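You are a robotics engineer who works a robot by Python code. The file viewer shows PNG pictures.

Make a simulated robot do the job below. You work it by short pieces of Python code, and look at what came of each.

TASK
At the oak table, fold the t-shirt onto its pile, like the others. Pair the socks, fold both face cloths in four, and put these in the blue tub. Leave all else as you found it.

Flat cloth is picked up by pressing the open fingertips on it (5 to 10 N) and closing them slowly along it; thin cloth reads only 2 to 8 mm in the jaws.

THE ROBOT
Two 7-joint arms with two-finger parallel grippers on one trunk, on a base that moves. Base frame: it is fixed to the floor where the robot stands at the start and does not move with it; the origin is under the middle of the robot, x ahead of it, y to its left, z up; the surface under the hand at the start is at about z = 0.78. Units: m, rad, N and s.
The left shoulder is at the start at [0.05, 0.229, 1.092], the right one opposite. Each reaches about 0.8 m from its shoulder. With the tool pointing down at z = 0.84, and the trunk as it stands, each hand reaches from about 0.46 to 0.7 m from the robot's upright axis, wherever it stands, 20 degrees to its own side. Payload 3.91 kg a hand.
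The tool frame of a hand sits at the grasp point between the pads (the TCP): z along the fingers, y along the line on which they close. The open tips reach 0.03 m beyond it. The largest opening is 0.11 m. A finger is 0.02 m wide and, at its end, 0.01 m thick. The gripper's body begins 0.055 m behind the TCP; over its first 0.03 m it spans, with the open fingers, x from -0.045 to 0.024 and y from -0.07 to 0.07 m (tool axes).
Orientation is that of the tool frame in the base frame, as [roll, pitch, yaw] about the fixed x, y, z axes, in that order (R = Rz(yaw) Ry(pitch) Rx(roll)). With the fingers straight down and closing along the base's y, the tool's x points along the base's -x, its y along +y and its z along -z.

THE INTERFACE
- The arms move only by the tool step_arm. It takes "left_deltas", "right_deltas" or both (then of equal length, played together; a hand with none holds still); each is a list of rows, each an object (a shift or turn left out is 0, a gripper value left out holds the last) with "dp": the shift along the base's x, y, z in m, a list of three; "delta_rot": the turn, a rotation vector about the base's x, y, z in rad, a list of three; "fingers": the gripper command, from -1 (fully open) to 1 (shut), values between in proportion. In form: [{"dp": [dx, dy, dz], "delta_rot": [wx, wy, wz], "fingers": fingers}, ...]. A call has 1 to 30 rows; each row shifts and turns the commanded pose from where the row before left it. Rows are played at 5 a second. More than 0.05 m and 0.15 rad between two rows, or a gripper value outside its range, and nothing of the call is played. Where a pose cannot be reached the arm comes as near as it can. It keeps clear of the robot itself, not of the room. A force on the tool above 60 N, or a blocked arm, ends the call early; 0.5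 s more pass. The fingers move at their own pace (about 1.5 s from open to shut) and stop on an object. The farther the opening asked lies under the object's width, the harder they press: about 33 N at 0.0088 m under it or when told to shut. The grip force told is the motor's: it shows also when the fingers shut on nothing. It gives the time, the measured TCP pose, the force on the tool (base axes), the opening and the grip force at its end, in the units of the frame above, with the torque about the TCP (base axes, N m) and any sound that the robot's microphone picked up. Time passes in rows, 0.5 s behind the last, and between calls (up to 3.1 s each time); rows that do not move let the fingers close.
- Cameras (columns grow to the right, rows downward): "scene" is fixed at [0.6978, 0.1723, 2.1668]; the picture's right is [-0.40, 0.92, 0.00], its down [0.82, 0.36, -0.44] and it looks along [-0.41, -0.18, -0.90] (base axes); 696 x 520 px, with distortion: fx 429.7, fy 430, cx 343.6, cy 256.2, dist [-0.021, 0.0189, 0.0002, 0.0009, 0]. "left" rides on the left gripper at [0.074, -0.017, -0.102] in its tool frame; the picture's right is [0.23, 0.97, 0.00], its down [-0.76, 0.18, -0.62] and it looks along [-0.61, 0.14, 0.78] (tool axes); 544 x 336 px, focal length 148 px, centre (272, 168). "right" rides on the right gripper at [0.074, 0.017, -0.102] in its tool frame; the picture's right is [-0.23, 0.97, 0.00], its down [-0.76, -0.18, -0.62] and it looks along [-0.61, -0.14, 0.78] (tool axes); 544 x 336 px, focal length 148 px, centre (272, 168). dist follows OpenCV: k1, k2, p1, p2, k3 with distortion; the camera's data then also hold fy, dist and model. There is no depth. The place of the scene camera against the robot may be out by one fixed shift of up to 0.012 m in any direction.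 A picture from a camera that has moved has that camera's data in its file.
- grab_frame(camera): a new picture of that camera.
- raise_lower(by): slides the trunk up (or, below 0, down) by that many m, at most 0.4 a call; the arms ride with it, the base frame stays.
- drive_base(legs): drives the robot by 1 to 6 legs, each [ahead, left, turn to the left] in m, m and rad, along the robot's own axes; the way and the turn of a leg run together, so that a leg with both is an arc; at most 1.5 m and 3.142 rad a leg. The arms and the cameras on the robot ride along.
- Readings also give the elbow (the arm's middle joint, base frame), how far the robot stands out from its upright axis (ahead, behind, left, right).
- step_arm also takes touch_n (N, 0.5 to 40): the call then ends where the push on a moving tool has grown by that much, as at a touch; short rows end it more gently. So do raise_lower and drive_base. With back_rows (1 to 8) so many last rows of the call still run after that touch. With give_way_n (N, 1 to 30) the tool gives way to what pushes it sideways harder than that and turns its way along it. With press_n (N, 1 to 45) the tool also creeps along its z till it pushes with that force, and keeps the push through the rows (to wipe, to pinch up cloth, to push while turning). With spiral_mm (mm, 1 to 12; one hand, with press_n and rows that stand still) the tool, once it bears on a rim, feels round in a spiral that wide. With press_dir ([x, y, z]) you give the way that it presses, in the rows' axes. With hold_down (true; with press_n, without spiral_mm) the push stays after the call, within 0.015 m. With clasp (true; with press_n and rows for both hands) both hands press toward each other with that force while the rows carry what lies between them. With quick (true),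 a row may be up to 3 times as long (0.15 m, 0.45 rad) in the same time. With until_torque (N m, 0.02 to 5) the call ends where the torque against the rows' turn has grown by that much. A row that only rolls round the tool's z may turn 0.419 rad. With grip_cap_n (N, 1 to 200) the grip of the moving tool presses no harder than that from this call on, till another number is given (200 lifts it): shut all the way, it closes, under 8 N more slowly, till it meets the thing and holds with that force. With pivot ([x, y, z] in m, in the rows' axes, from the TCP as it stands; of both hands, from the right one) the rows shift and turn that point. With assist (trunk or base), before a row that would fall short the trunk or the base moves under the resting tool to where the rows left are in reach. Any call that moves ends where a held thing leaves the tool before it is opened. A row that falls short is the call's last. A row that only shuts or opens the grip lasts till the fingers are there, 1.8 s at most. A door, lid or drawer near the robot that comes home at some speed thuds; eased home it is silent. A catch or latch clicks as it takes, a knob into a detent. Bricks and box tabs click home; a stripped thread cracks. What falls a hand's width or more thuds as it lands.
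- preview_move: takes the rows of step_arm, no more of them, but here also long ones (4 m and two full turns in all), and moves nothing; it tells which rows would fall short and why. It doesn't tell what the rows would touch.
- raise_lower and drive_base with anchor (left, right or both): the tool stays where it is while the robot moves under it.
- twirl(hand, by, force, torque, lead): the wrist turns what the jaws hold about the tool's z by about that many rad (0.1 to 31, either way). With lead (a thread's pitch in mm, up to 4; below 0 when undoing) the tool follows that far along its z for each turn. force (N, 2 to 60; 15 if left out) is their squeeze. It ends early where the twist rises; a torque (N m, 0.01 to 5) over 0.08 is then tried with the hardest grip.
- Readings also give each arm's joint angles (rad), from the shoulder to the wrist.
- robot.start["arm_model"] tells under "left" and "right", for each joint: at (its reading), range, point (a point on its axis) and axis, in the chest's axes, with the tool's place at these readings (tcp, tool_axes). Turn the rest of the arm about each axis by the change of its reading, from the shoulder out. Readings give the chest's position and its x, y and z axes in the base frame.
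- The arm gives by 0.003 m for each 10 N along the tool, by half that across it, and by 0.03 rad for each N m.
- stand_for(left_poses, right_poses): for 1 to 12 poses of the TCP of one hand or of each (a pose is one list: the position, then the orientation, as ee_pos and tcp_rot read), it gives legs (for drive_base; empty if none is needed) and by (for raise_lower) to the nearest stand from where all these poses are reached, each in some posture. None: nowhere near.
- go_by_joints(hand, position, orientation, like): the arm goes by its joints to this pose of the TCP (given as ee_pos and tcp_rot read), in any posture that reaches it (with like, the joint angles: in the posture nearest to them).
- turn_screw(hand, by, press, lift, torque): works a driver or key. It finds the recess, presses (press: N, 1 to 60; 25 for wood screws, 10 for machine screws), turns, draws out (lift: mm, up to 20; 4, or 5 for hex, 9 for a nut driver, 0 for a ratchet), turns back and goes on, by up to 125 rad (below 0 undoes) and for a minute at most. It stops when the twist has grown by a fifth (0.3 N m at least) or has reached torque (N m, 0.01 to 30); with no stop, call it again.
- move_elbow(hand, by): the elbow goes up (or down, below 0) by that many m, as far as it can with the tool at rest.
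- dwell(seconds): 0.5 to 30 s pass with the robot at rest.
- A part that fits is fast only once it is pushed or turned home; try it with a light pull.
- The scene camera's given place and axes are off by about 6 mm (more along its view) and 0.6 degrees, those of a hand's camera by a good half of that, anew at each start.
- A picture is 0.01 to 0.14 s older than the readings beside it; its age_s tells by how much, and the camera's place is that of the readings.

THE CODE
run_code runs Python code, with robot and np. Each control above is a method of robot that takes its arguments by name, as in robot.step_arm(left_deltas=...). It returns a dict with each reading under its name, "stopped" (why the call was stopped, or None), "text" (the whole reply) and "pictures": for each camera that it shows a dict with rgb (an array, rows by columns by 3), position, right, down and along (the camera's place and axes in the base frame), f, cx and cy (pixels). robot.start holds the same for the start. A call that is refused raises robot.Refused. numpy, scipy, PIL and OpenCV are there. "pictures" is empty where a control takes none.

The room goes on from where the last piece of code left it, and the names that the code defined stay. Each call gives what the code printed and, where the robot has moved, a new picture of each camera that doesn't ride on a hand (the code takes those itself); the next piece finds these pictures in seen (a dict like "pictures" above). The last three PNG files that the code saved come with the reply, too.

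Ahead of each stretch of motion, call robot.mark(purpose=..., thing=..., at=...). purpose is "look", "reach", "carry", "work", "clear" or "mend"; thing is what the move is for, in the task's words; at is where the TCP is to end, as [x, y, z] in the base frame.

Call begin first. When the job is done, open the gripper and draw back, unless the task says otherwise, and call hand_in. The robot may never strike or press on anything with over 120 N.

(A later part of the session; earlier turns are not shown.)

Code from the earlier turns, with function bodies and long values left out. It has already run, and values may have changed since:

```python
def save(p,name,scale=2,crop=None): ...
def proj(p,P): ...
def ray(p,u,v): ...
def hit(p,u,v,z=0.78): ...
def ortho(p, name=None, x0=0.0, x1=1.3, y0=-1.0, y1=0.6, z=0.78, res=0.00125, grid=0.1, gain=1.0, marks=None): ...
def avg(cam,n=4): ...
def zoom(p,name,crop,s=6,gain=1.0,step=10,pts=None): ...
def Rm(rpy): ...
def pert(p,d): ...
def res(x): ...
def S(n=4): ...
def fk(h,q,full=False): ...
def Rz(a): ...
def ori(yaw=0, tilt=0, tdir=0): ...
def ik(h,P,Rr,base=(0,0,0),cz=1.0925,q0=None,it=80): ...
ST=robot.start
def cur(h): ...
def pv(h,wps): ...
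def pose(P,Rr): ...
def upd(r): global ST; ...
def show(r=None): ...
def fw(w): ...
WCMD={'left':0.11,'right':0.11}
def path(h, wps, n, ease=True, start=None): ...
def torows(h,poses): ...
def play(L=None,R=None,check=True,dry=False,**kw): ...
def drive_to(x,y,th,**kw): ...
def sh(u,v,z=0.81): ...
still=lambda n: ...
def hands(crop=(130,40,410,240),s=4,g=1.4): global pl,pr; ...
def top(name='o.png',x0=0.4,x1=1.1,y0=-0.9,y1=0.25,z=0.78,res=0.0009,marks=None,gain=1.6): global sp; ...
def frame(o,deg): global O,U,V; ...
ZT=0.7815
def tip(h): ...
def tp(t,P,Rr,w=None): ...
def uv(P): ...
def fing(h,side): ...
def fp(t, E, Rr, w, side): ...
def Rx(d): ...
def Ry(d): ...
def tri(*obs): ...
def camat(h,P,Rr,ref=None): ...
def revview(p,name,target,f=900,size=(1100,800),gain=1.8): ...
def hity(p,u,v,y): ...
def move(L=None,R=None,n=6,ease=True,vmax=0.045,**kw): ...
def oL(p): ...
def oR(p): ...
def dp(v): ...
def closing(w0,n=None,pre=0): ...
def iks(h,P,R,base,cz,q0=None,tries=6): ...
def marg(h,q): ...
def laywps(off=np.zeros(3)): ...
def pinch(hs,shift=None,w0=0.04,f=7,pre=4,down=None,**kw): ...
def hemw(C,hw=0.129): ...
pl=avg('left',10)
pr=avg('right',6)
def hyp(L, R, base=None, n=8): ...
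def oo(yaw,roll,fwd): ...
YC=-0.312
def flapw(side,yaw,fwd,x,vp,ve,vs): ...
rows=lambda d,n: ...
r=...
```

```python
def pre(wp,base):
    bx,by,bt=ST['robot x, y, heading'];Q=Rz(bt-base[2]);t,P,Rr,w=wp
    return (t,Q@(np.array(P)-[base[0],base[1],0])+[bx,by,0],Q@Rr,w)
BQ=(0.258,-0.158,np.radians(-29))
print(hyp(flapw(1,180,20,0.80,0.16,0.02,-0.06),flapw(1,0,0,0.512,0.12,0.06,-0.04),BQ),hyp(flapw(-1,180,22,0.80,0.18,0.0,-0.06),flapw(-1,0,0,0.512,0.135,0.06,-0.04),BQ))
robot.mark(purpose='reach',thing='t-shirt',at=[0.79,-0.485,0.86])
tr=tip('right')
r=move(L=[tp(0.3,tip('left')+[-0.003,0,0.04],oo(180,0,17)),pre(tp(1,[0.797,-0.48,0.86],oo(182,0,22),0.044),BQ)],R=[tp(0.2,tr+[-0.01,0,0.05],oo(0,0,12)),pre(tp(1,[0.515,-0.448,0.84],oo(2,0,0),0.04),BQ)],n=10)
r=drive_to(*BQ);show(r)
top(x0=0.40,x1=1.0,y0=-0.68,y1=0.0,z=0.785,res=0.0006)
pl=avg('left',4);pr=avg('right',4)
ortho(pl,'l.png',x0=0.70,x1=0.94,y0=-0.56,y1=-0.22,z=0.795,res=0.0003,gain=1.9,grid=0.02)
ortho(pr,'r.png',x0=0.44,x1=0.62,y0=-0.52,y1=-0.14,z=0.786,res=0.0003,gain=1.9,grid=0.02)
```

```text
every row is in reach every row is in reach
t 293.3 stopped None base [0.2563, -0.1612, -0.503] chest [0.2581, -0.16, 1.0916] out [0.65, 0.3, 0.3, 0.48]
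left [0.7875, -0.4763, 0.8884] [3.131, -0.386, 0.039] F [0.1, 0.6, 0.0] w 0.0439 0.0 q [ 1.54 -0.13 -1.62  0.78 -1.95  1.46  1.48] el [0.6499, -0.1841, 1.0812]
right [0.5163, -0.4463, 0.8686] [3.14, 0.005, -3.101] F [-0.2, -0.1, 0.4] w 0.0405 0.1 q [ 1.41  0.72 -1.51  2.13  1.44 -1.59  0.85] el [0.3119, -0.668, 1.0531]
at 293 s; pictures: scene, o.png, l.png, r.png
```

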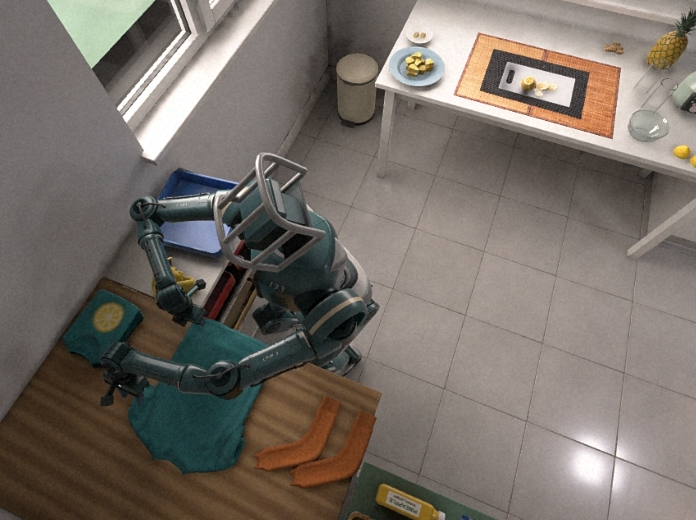

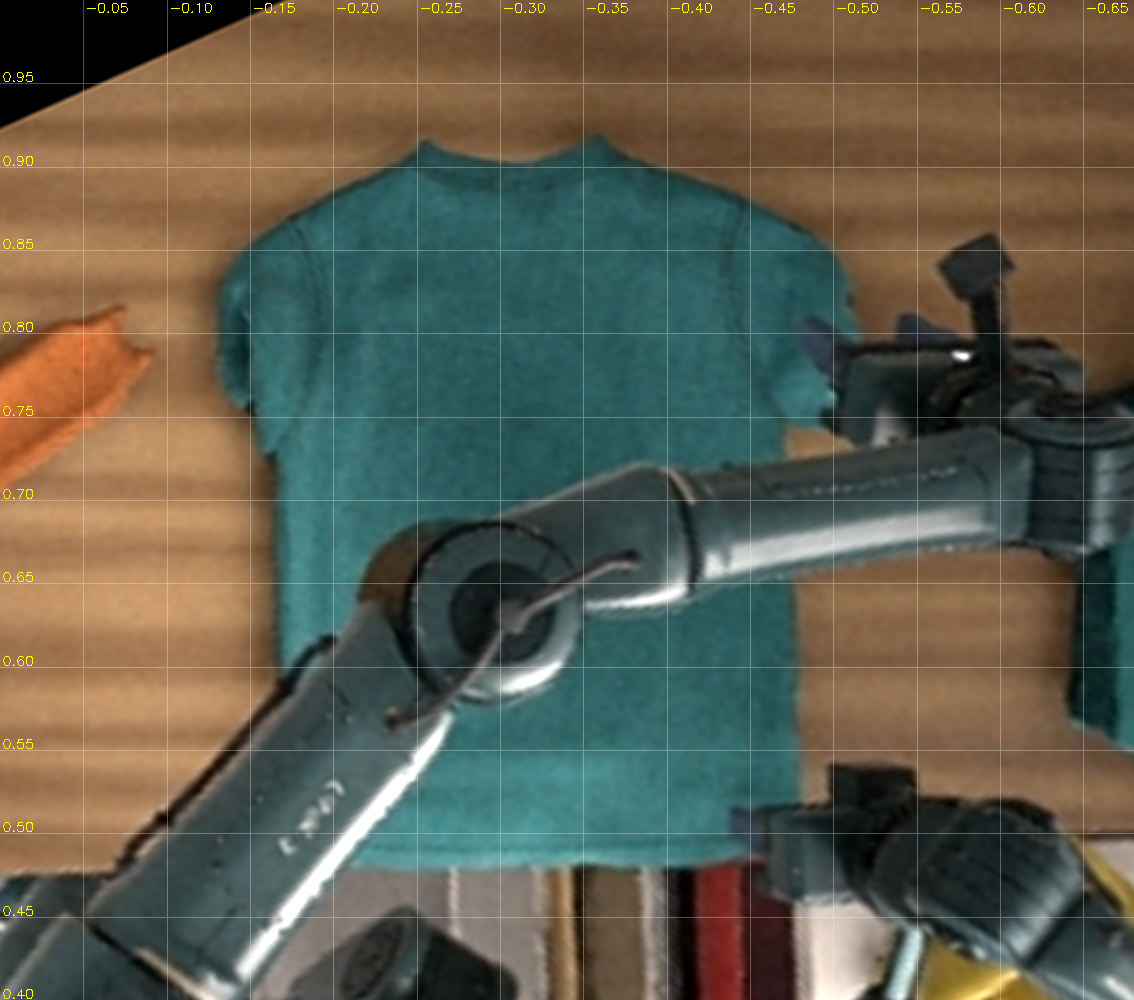

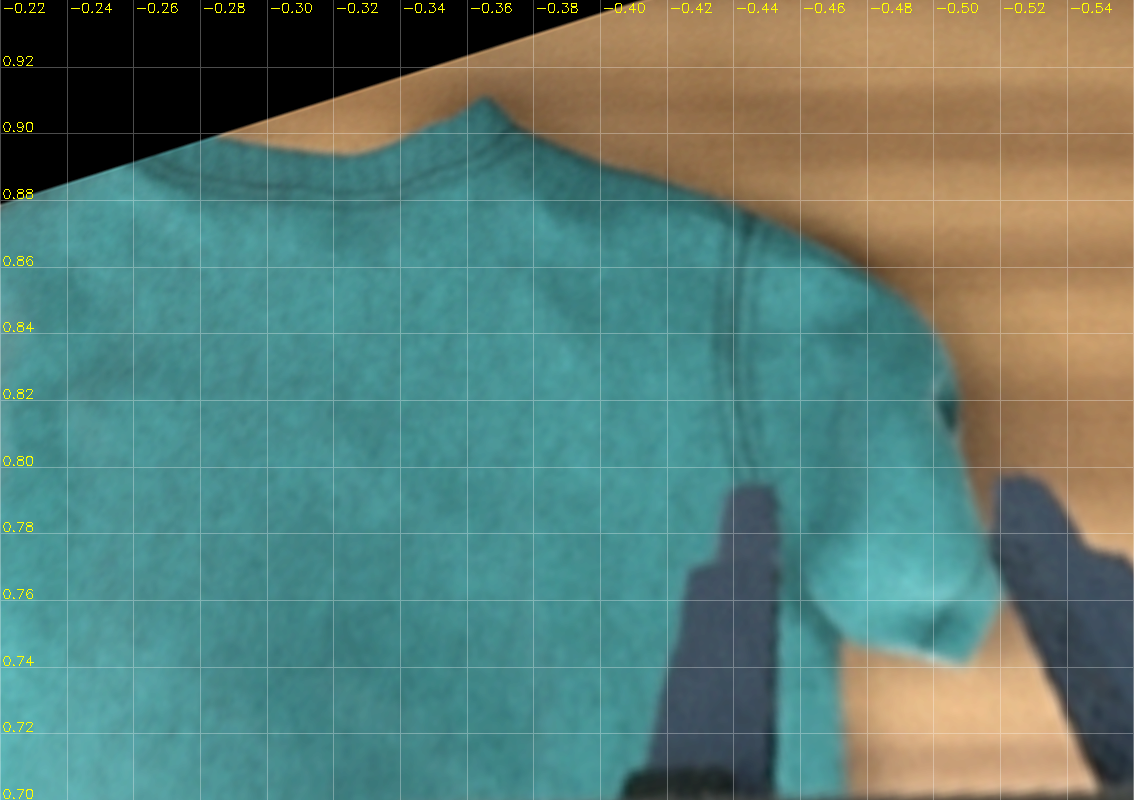

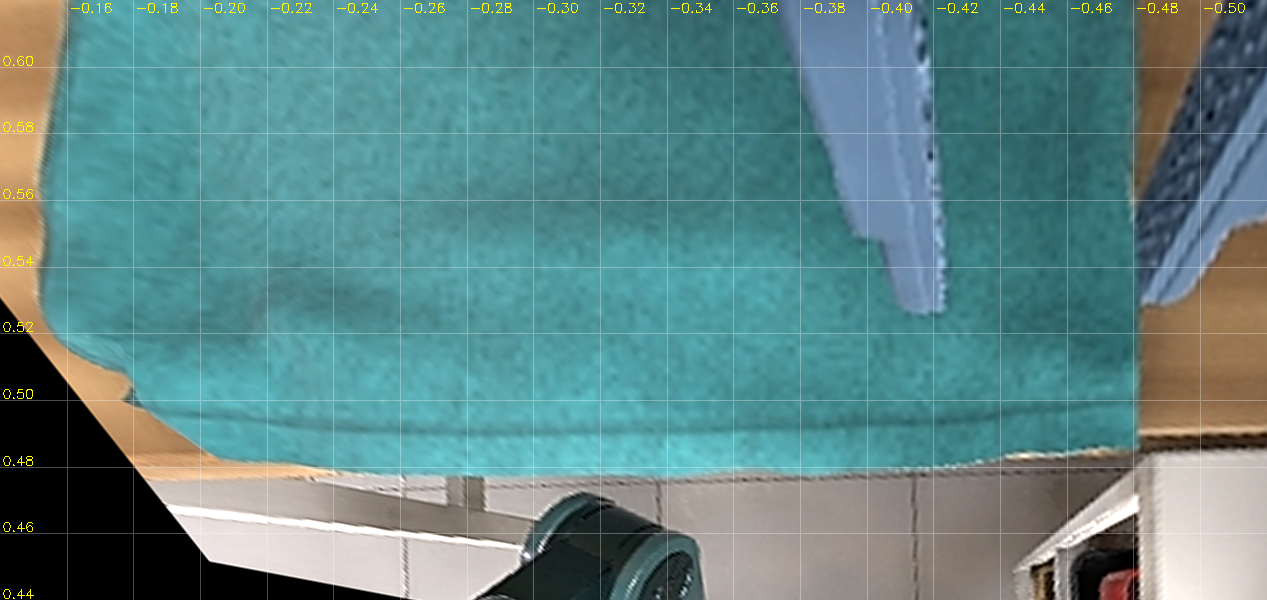

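```python
robot.mark(purpose='reach',thing='t-shirt',at=[0.80,-0.465,0.815])
r=move(L=[tp(1,[0.810,-0.484,0.800],oo(181,0,24))],R=[tp(1,[0.515,-0.448,0.794],oo(1,0,0))],n=5)
r=pinch(['left','right'],shift={'left':[0,0.020,0],'right':[0,0.018,0]},w0={'left':0.044,'right':0.04},f=7,pre=3,down={'left':[0,0,-0.010],'right':[0,0,-0.007]},press_dir=[0,0,-1]);show(r)
print(tip('left'),tip('right'))
hands((130,40,410,220),4,1.6)
```

```text
t 297.6 stopped None base [0.2564, -0.1614, -0.503] chest [0.2576, -0.1597, 1.0915] out [0.65, 0.3, 0.3, 0.46]
left [0.7969, -0.4655, 0.8135] [3.126, -0.424, 0.025] F [0.8, -1.1, 6.7] w 0.0075 6.2 q [ 1.42 -0.11 -1.7   0.78 -2.03  1.33  1.52] el [0.651, -0.1769, 1.0419]
right [0.5157, -0.4306, 0.8128] [-3.138, 0.005, -3.126] F [-0.3, -2.2, 6.7] w 0.0068 3.4 q [ 1.3   0.67 -1.58  2.1   1.29 -1.52  0.91] el [0.321, -0.6581, 1.0219]
[ 0.80924862 -0.46565913  0.78615981] [ 0.51585166 -0.43070543  0.78280057]
at 298 s; pictures: scene, l.png, r.png
```

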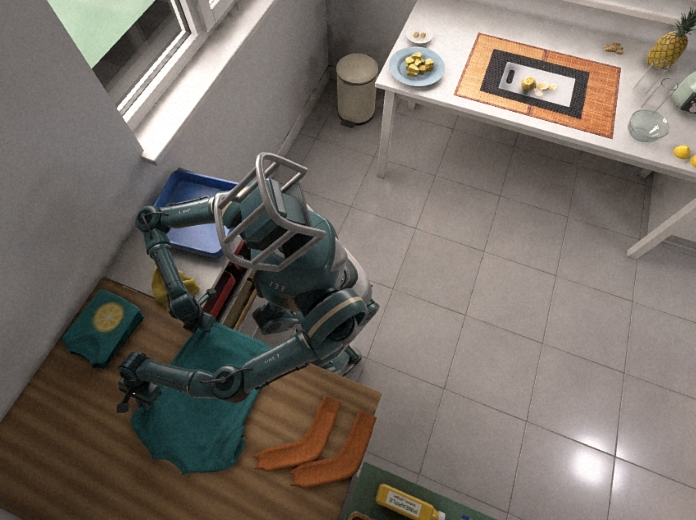

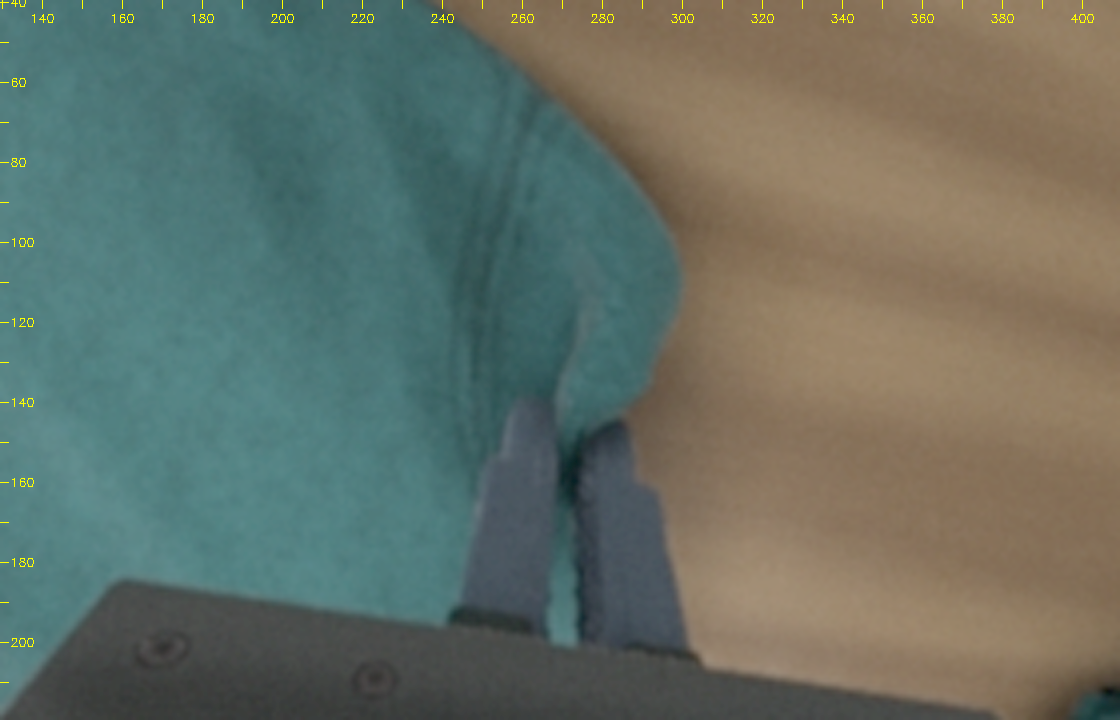

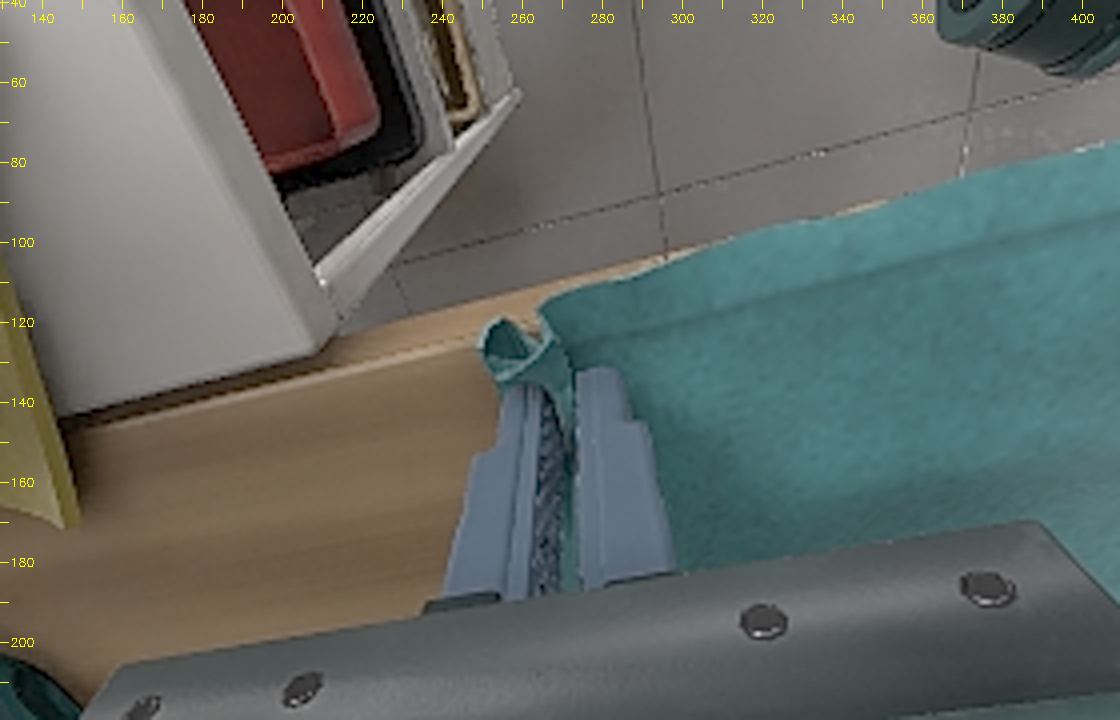

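```python
robot.mark(purpose='work',thing='t-shirt',at=[0.80,-0.325,0.825])
Lw=[tp(0.25,[0.809,-0.444,ZT+0.045],oo(181,-5,22)),tp(0.5,[0.808,-0.405,ZT+0.064],oo(181,-14,18)),tp(0.75,[0.807,-0.368,ZT+0.050],oo(181,-24,15)),tp(1,[0.807,-0.338,ZT+0.020],oo(181,-32,12))]
Rw=[tp(0.25,[0.516,-0.428,ZT+0.020],oo(1,-5,0)),tp(0.5,[0.516,-0.415,ZT+0.029],oo(1,-14,0)),tp(0.75,[0.515,-0.397,ZT+0.027],oo(1,-24,0)),tp(1,[0.515,-0.380,ZT+0.016],oo(1,-32,0))]
r=move(L=Lw,R=Rw,n=14);show(r)
hands((60,20,480,220),3,1.6)
top(x0=0.40,x1=1.0,y0=-0.68,y1=0.0,z=0.79,res=0.0006,marks=[[0.48,-0.406],[0.7,-0.401],[0.9,-0.396]])
```

```text
t 301.4 stopped None base [0.2564, -0.1613, -0.503] chest [0.2583, -0.1599, 1.0919] out [0.58, 0.3, 0.48, 0.3]
left [0.8017, -0.321, 0.8229] [2.576, -0.171, 0.115] F [-0.3, 0.3, -0.3] w 0.0071 4.6 q [ 1.27  0.73 -1.52  1.67 -2.    0.89  1.6 ] el [0.71, 0.07, 1.0208]
right [0.5148, -0.364, 0.8188] [-2.588, -0.014, -3.131] F [0.0, -0.2, 1.4] w 0.0034 33.5 q [ 1.56  0.09 -1.94  2.    1.34 -1.79  1.43] el [0.4592, -0.5419, 1.0809]
at 302 s; pictures: scene, l.png, r.png, o.png
```

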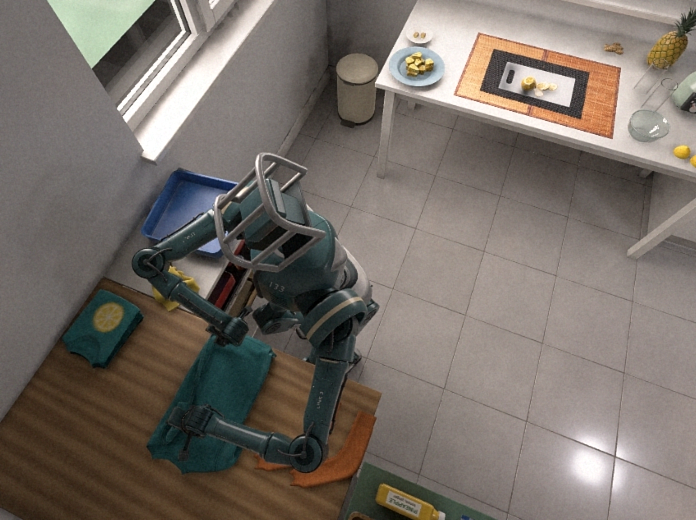

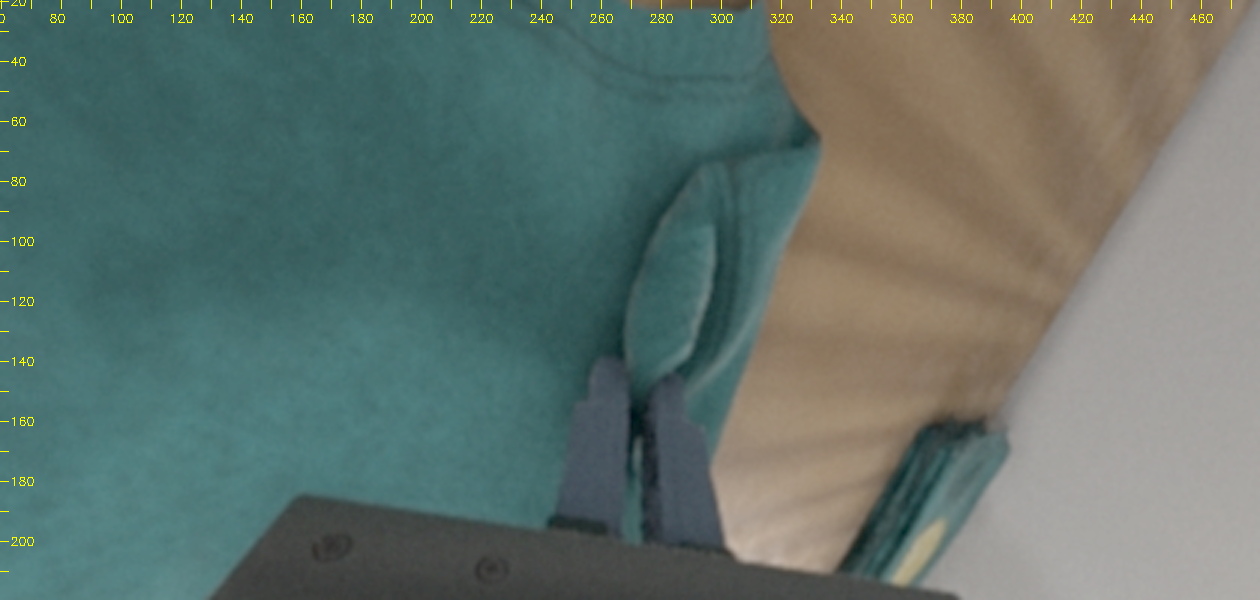

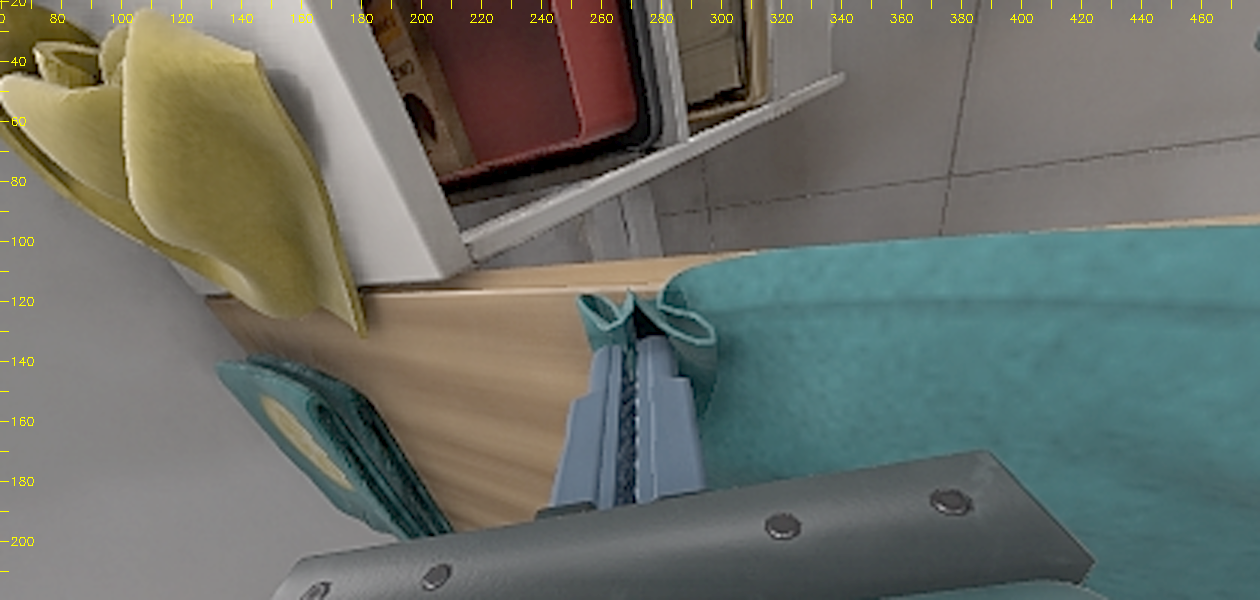

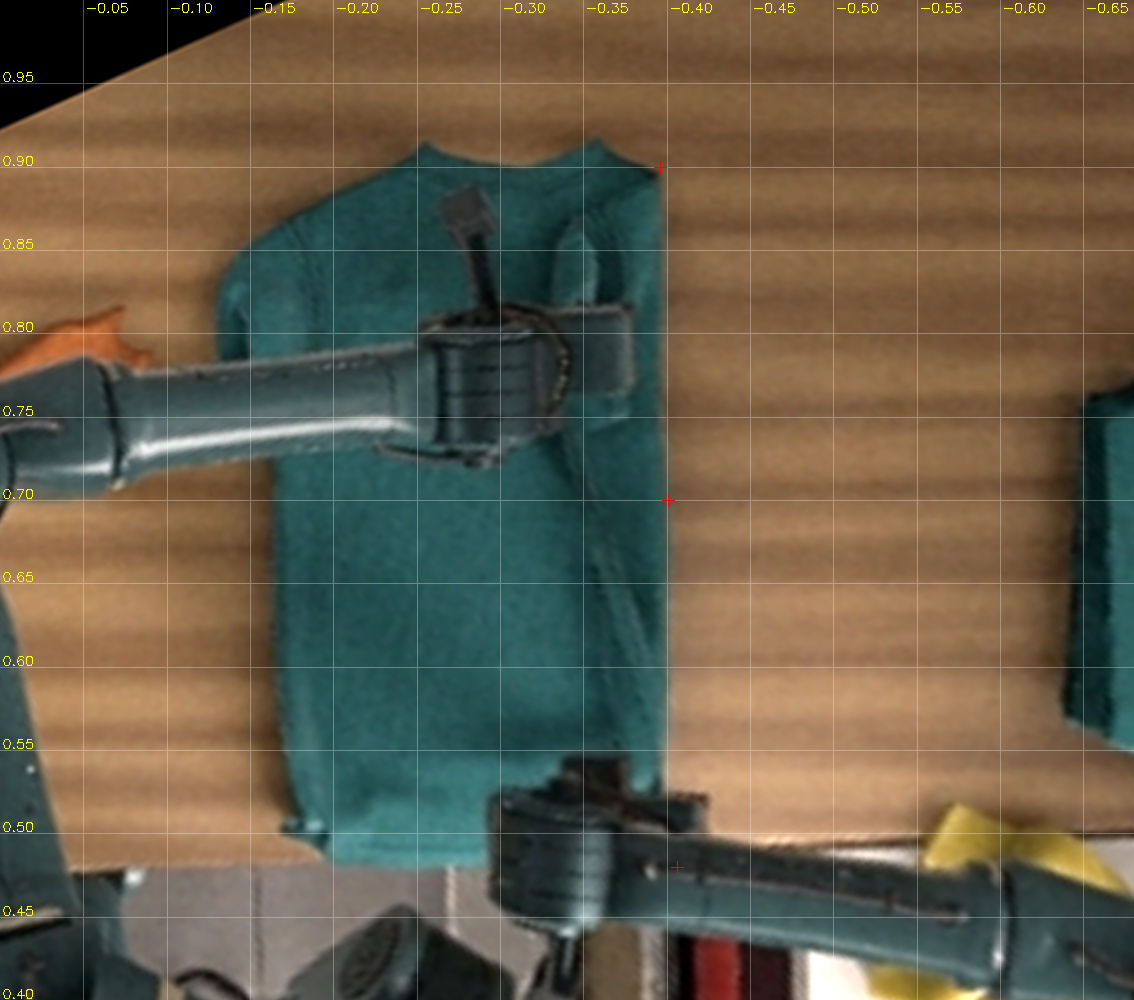

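```python
pL,rL=cur('left');pR,rR=cur('right');w=0.034;Ym=[0,-1,0]
Lw=[(0.06,pL,None,0),(0.24,pL+[0,0.008,0.007],None,w),fp(0.38,[0.808,-0.357,0.808],oo(181,-18,12),w,Ym),fp(0.52,[0.808,-0.356,0.797],oo(181,4,14),w,Ym),fp(0.68,[0.808,-0.320,0.794],oo(181,16,18),w,Ym),fp(0.86,[0.807,-0.262,0.792],oo(181,18,16),w,Ym),fp(1,[0.807,-0.24,0.835],oo(181,12,10),w,Ym)]
Rw=[(0.06,pR+[0,-0.006,0.001],None,0),(0.24,pR+[0,0.002,0.008],None,w),fp(0.38,[0.516,-0.394,0.803],oo(1,-20,0),w,Ym),fp(0.52,[0.516,-0.378,0.796],oo(1,-4,0),w,Ym),fp(0.68,[0.516,-0.355,0.790],oo(1,14,0),w,Ym),fp(0.86,[0.516,-0.318,0.7885],oo(1,21,0),w,Ym),fp(1,[0.517,-0.295,0.83],oo(1,14,0),w,Ym)]
r=move(L=Lw,R=Rw,n=24,ease=False);show(r)
robot.mark(purpose='reach',thing='t-shirt',at=[0.80,-0.16,0.86])
r=move(L=[tp(1,[0.80,-0.160,0.845],oo(181,0,0),0.044)],R=[tp(1,[0.518,-0.195,0.835],oo(1,0,0),0.044)],n=6);show(r)
top(x0=0.40,x1=1.0,y0=-0.68,y1=0.0,z=0.79,res=0.0006,marks=[[0.48,-0.406],[0.7,-0.401],[0.9,-0.396]])
pl=avg('left',4);pr=avg('right',4)
ortho(pl,'l.png',x0=0.68,x1=0.94,y0=-0.42,y1=-0.08,z=0.795,res=0.0003,gain=1.9,grid=0.02)
ortho(pr,'r.png',x0=0.44,x1=0.64,y0=-0.46,y1=-0.12,z=0.788,res=0.0003,gain=1.9,grid=0.02)
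```

```text
t 306.8 stopped None base [0.2564, -0.1613, -0.503] chest [0.2581, -0.1604, 1.0913] out [0.58, 0.3, 0.45, 0.38]
left [0.8017, -0.2294, 0.8679] [-2.932, -0.178, -0.016] F [-0.1, 0.7, 0.0] w 0.0338 0.1 q [ 1.55  0.61 -1.67  1.58 -1.78  1.66  1.49] el [0.7229, 0.0269, 1.083]
right [0.5167, -0.2858, 0.8641] [2.895, 0.007, -3.122] F [-0.3, -0.4, 0.4] w 0.0343 0.0 q [ 1.51  0.37 -1.67  2.12  1.54 -1.26  1.22] el [0.404, -0.6099, 1.072]
t 308.6 stopped None base [0.2564, -0.1614, -0.503] chest [0.2583, -0.16, 1.0939] out [0.56, 0.3, 0.52, 0.3]
left [0.7997, -0.1602, 0.8742] [-3.138, 0.007, 0.016] F [-0.2, 0.4, 0.0] w 0.0439 0.0 q [ 1.5   0.92 -1.57  1.72 -1.62  1.53  1.32] el [0.7041, 0.1231, 1.0789]
right [0.5181, -0.1945, 0.8649] [3.142, 0.002, -3.123] F [-0.1, -0.3, 0.2] w 0.0444 0.1 q [ 1.59 -0.09 -1.71  1.93  1.54 -1.44  1.5 ] el [0.483, -0.4901, 1.0958]
at 309 s; pictures: scene, o.png, l.png, r.png
```

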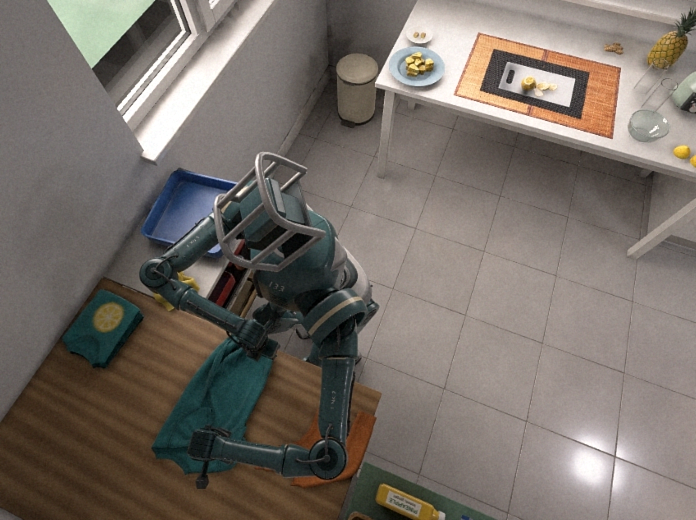

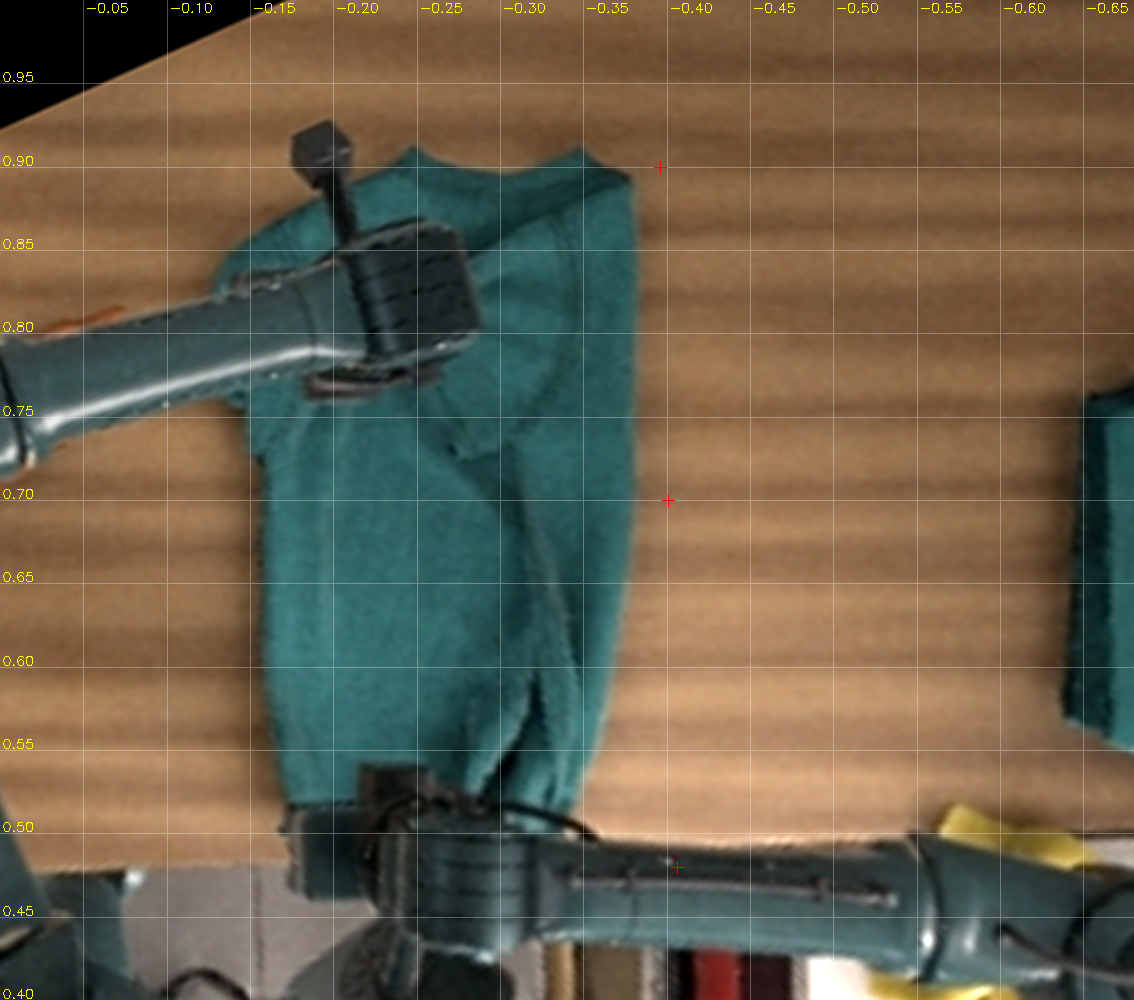

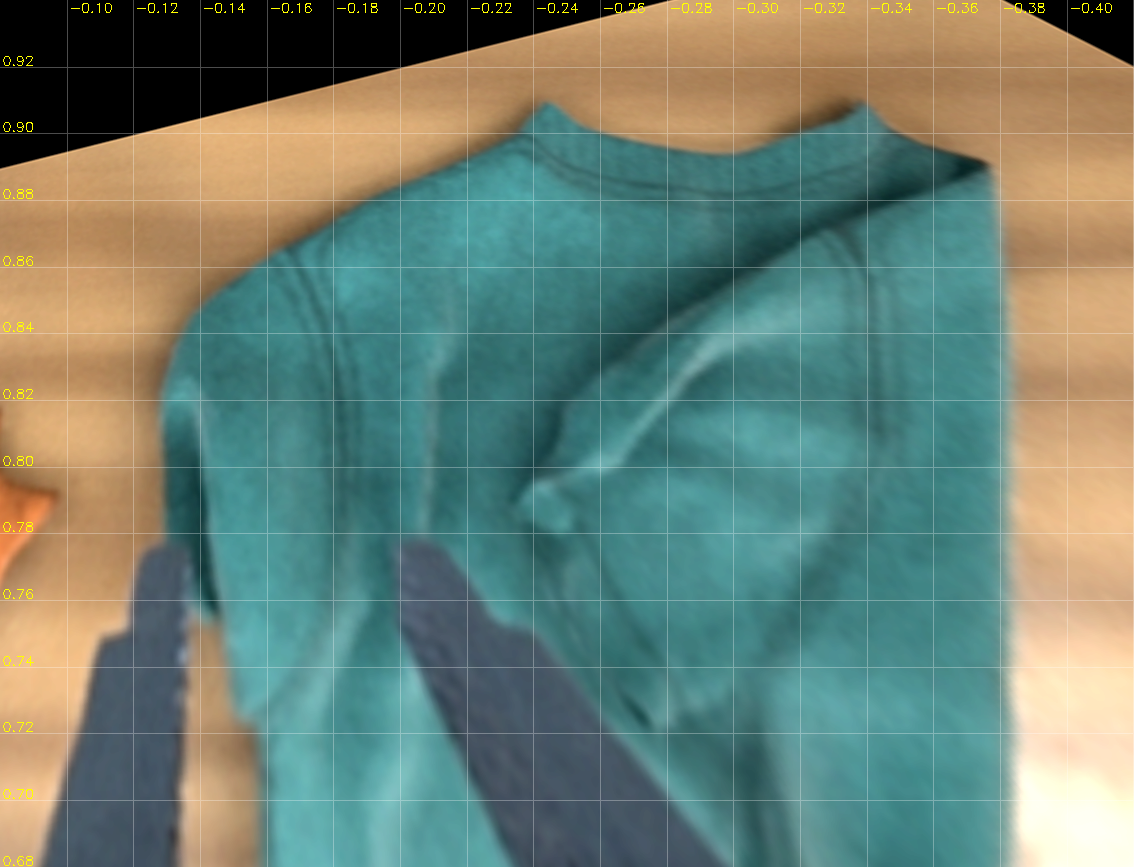

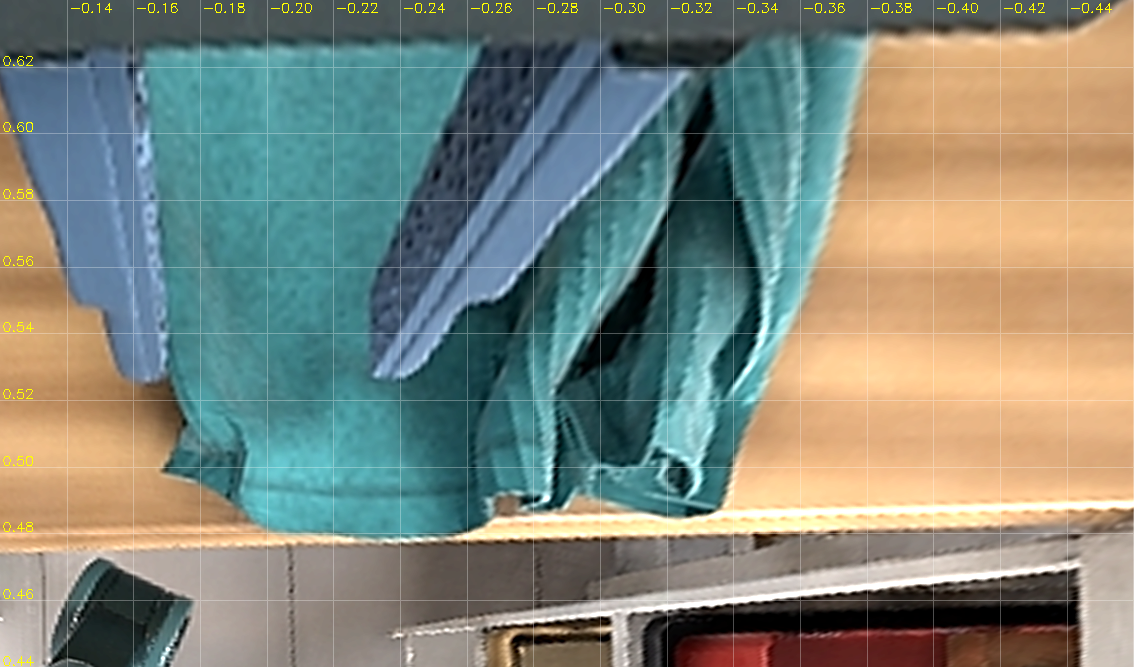

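```python
pr=avg('right',10)
rv=revview(pr,'r.png',[0.52,-0.29,0.79],f=1100,size=(1200,800),gain=1.8)
zoom(pr,'l.png',(100,50,330,170),5.5,1.7)
sp=S(12);zoom(sp,'o.png',(180,315,290,400),10,2.0)
print(pr['position'])
```

```text
[ 0.4435 -0.1794  0.9672]
at 309 s; pictures: r.png, l.png, o.png
```

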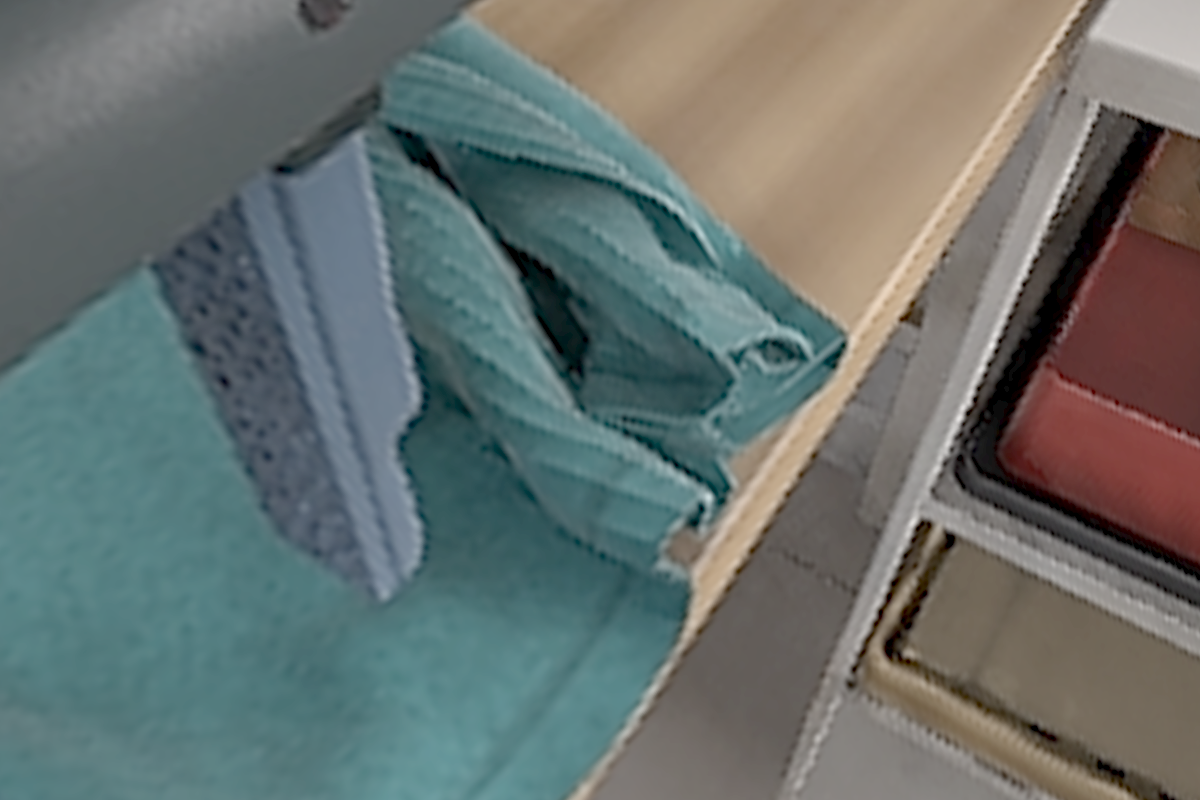

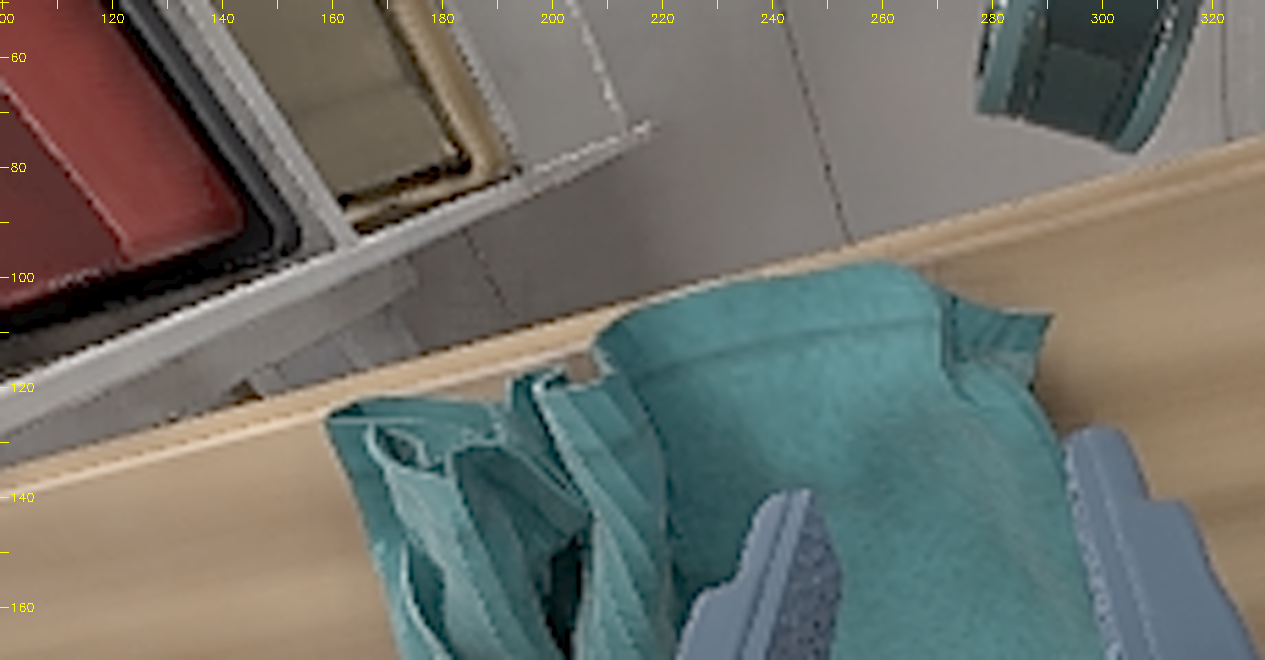

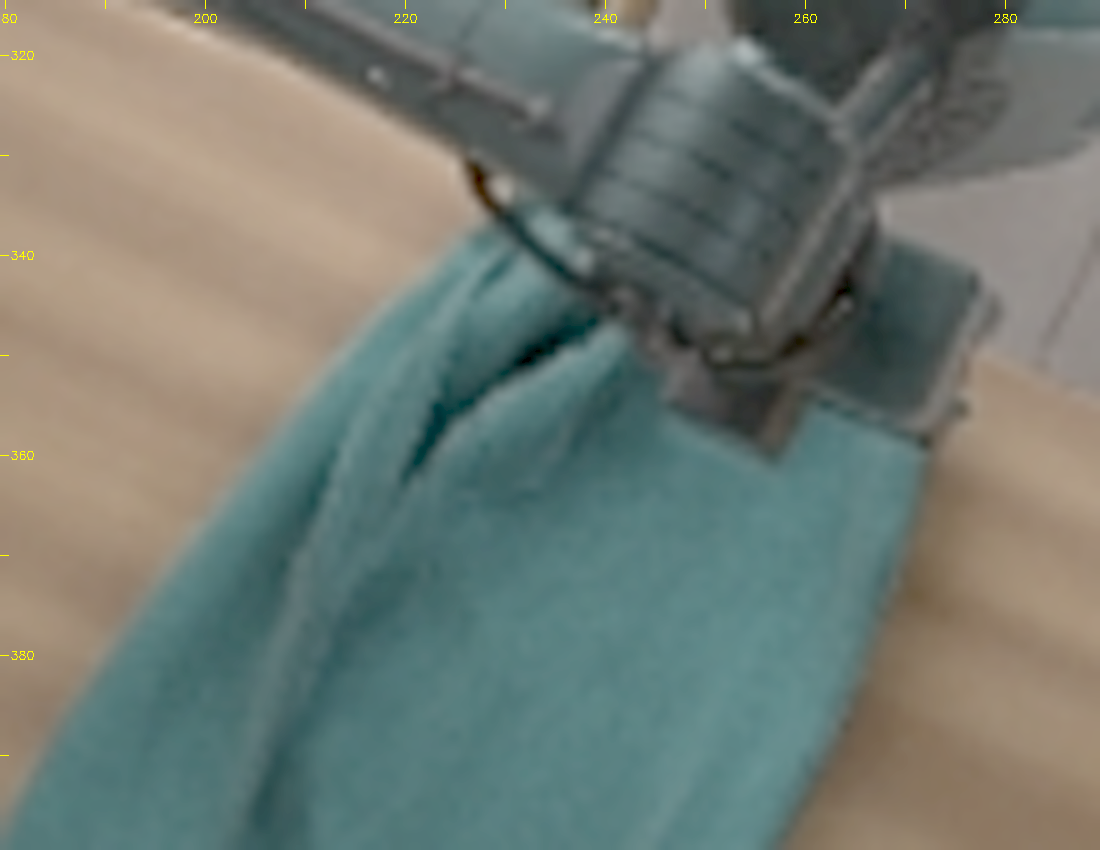

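```python
PRa=pr
robot.mark(purpose='mend',thing='t-shirt',at=[0.512,-0.312,0.83])
r=move(R=[tp(1,[0.512,-0.312,0.828],oo(1,0,0),0.034)],n=5);show(r)
pr=avg('right',8)
zoom(pr,'r.png',(190,70,370,190),7,1.7)
```

```text
t 310.0 stopped None base [0.2564, -0.1613, -0.503] chest [0.2583, -0.16, 1.0939] out [0.56, 0.3, 0.52, 0.36]
left [0.7998, -0.1602, 0.8742] [-3.138, 0.005, 0.016] F [-0.1, 0.5, 0.0] w 0.0439 0.1 q [ 1.5   0.92 -1.57  1.72 -1.62  1.53  1.32] el [0.7041, 0.1231, 1.0789]
right [0.5116, -0.3118, 0.8575] [-3.142, -0.005, -3.129] F [-0.2, -0.1, 0.5] w 0.0343 0.0 q [ 1.59  0.3  -1.75  2.12  1.5  -1.41  1.31] el [0.4211, -0.5939, 1.0959]
at 310 s; pictures: scene, r.png
```

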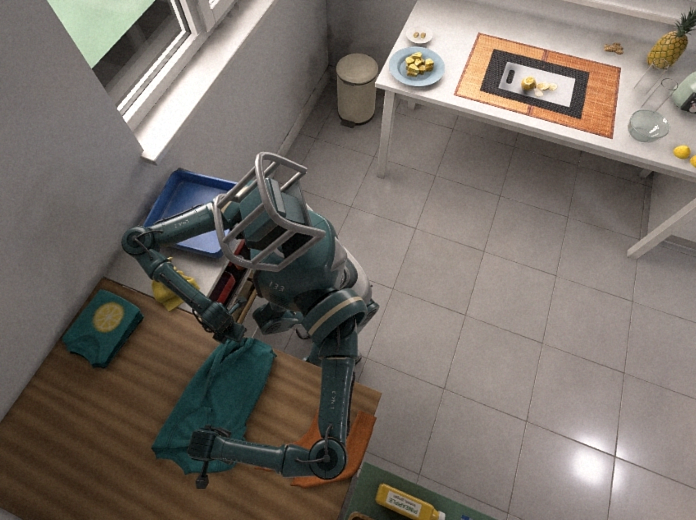

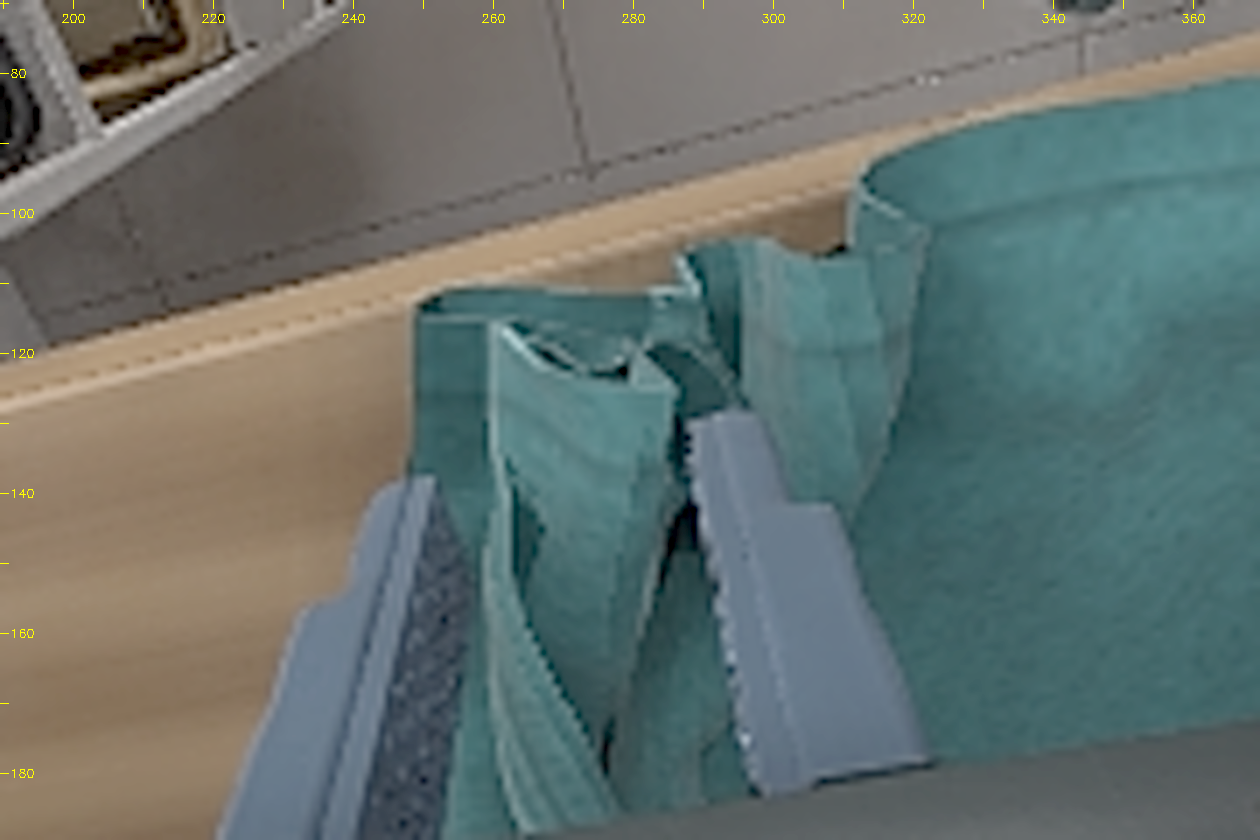

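```python
print('outer',tri((pr,(260,116)),(PRa,(167,127))))
print('inner',tri((pr,(286,125)),(PRa,(181,131))))
print('fold edge',tri((pr,(249,113)),(PRa,(159,124.5))))
print('pleat top',tri((pr,(303,107)),(PRa,(198,119))))
print('valley',tri((pr,(283,111)),(PRa,(188,128))))
```

```text
outer (array([ 0.4899, -0.3214,  0.794 ]), [0.0006, 0.0006])
inner (array([ 0.4951, -0.2943,  0.8136]), [0.0036, 0.0036])
fold edge (array([ 0.4861, -0.3337,  0.7882]), [0.0003, 0.0003])
pleat top (array([ 0.4872, -0.2745,  0.8019]), [0.0013, 0.0013])
valley (array([ 0.4929, -0.2954,  0.795 ]), [0.0024, 0.0024])
at 310 s; pictures: none, as the robot has not moved
```

```python
r=move(R=[tp(1,[0.508,-0.311,0.7915],oo(1,0,0),0.034)],n=4)
r=upd(robot.step_arm(right_deltas=closing(0.034,n=4)));WCMD['right']=0;show(r)
pr=avg('right',3);zoom(pr,'l.png',(190,70,370,190),6,1.7)
r=move(R=[tp(1,[0.508,-0.345,0.815],oo(1,8,0))],n=5);show(r)
pr=avg('right',3);zoom(pr,'r.png',(190,40,450,190),4.5,1.7)
```

```text
t 317.8 stopped None base [0.2564, -0.1613, -0.503] chest [0.258, -0.1599, 1.0922] out [0.56, 0.3, 0.52, 0.36]
left [0.7998, -0.1603, 0.8742] [-3.136, 0.005, 0.016] F [-0.2, 0.4, 0.1] w 0.0439 0.0 q [ 1.5   0.92 -1.56  1.72 -1.61  1.53  1.32] el [0.704, 0.123, 1.0779]
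right [0.5084, -0.3111, 0.8215] [-3.136, -0.002, -3.122] F [0.1, -0.3, 0.9] w 0.0065 4.1 q [ 1.55  0.28 -1.83  2.11  1.41 -1.36  1.32] el [0.4231, -0.5909, 1.079]
t 320.9 stopped None base [0.2564, -0.1613, -0.503] chest [0.2579, -0.1601, 1.0922] out [0.56, 0.3, 0.52, 0.43]
left [0.7998, -0.1604, 0.8743] [-3.136, 0.005, 0.016] F [-0.2, 0.5, 0.2] w 0.0439 0.0 q [ 1.5   0.92 -1.56  1.72 -1.61  1.53  1.32] el [0.704, 0.123, 1.0779]
right [0.5079, -0.3493, 0.8452] [2.997, 0.009, -3.121] F [0.0, -0.4, 0.3] w 0.0065 3.8 q [ 1.56  0.52 -1.76  2.17  1.5  -1.28  1.12] el [0.3691, -0.6393, 1.083]
at 321 s; pictures: scene, l.png, r.png
```

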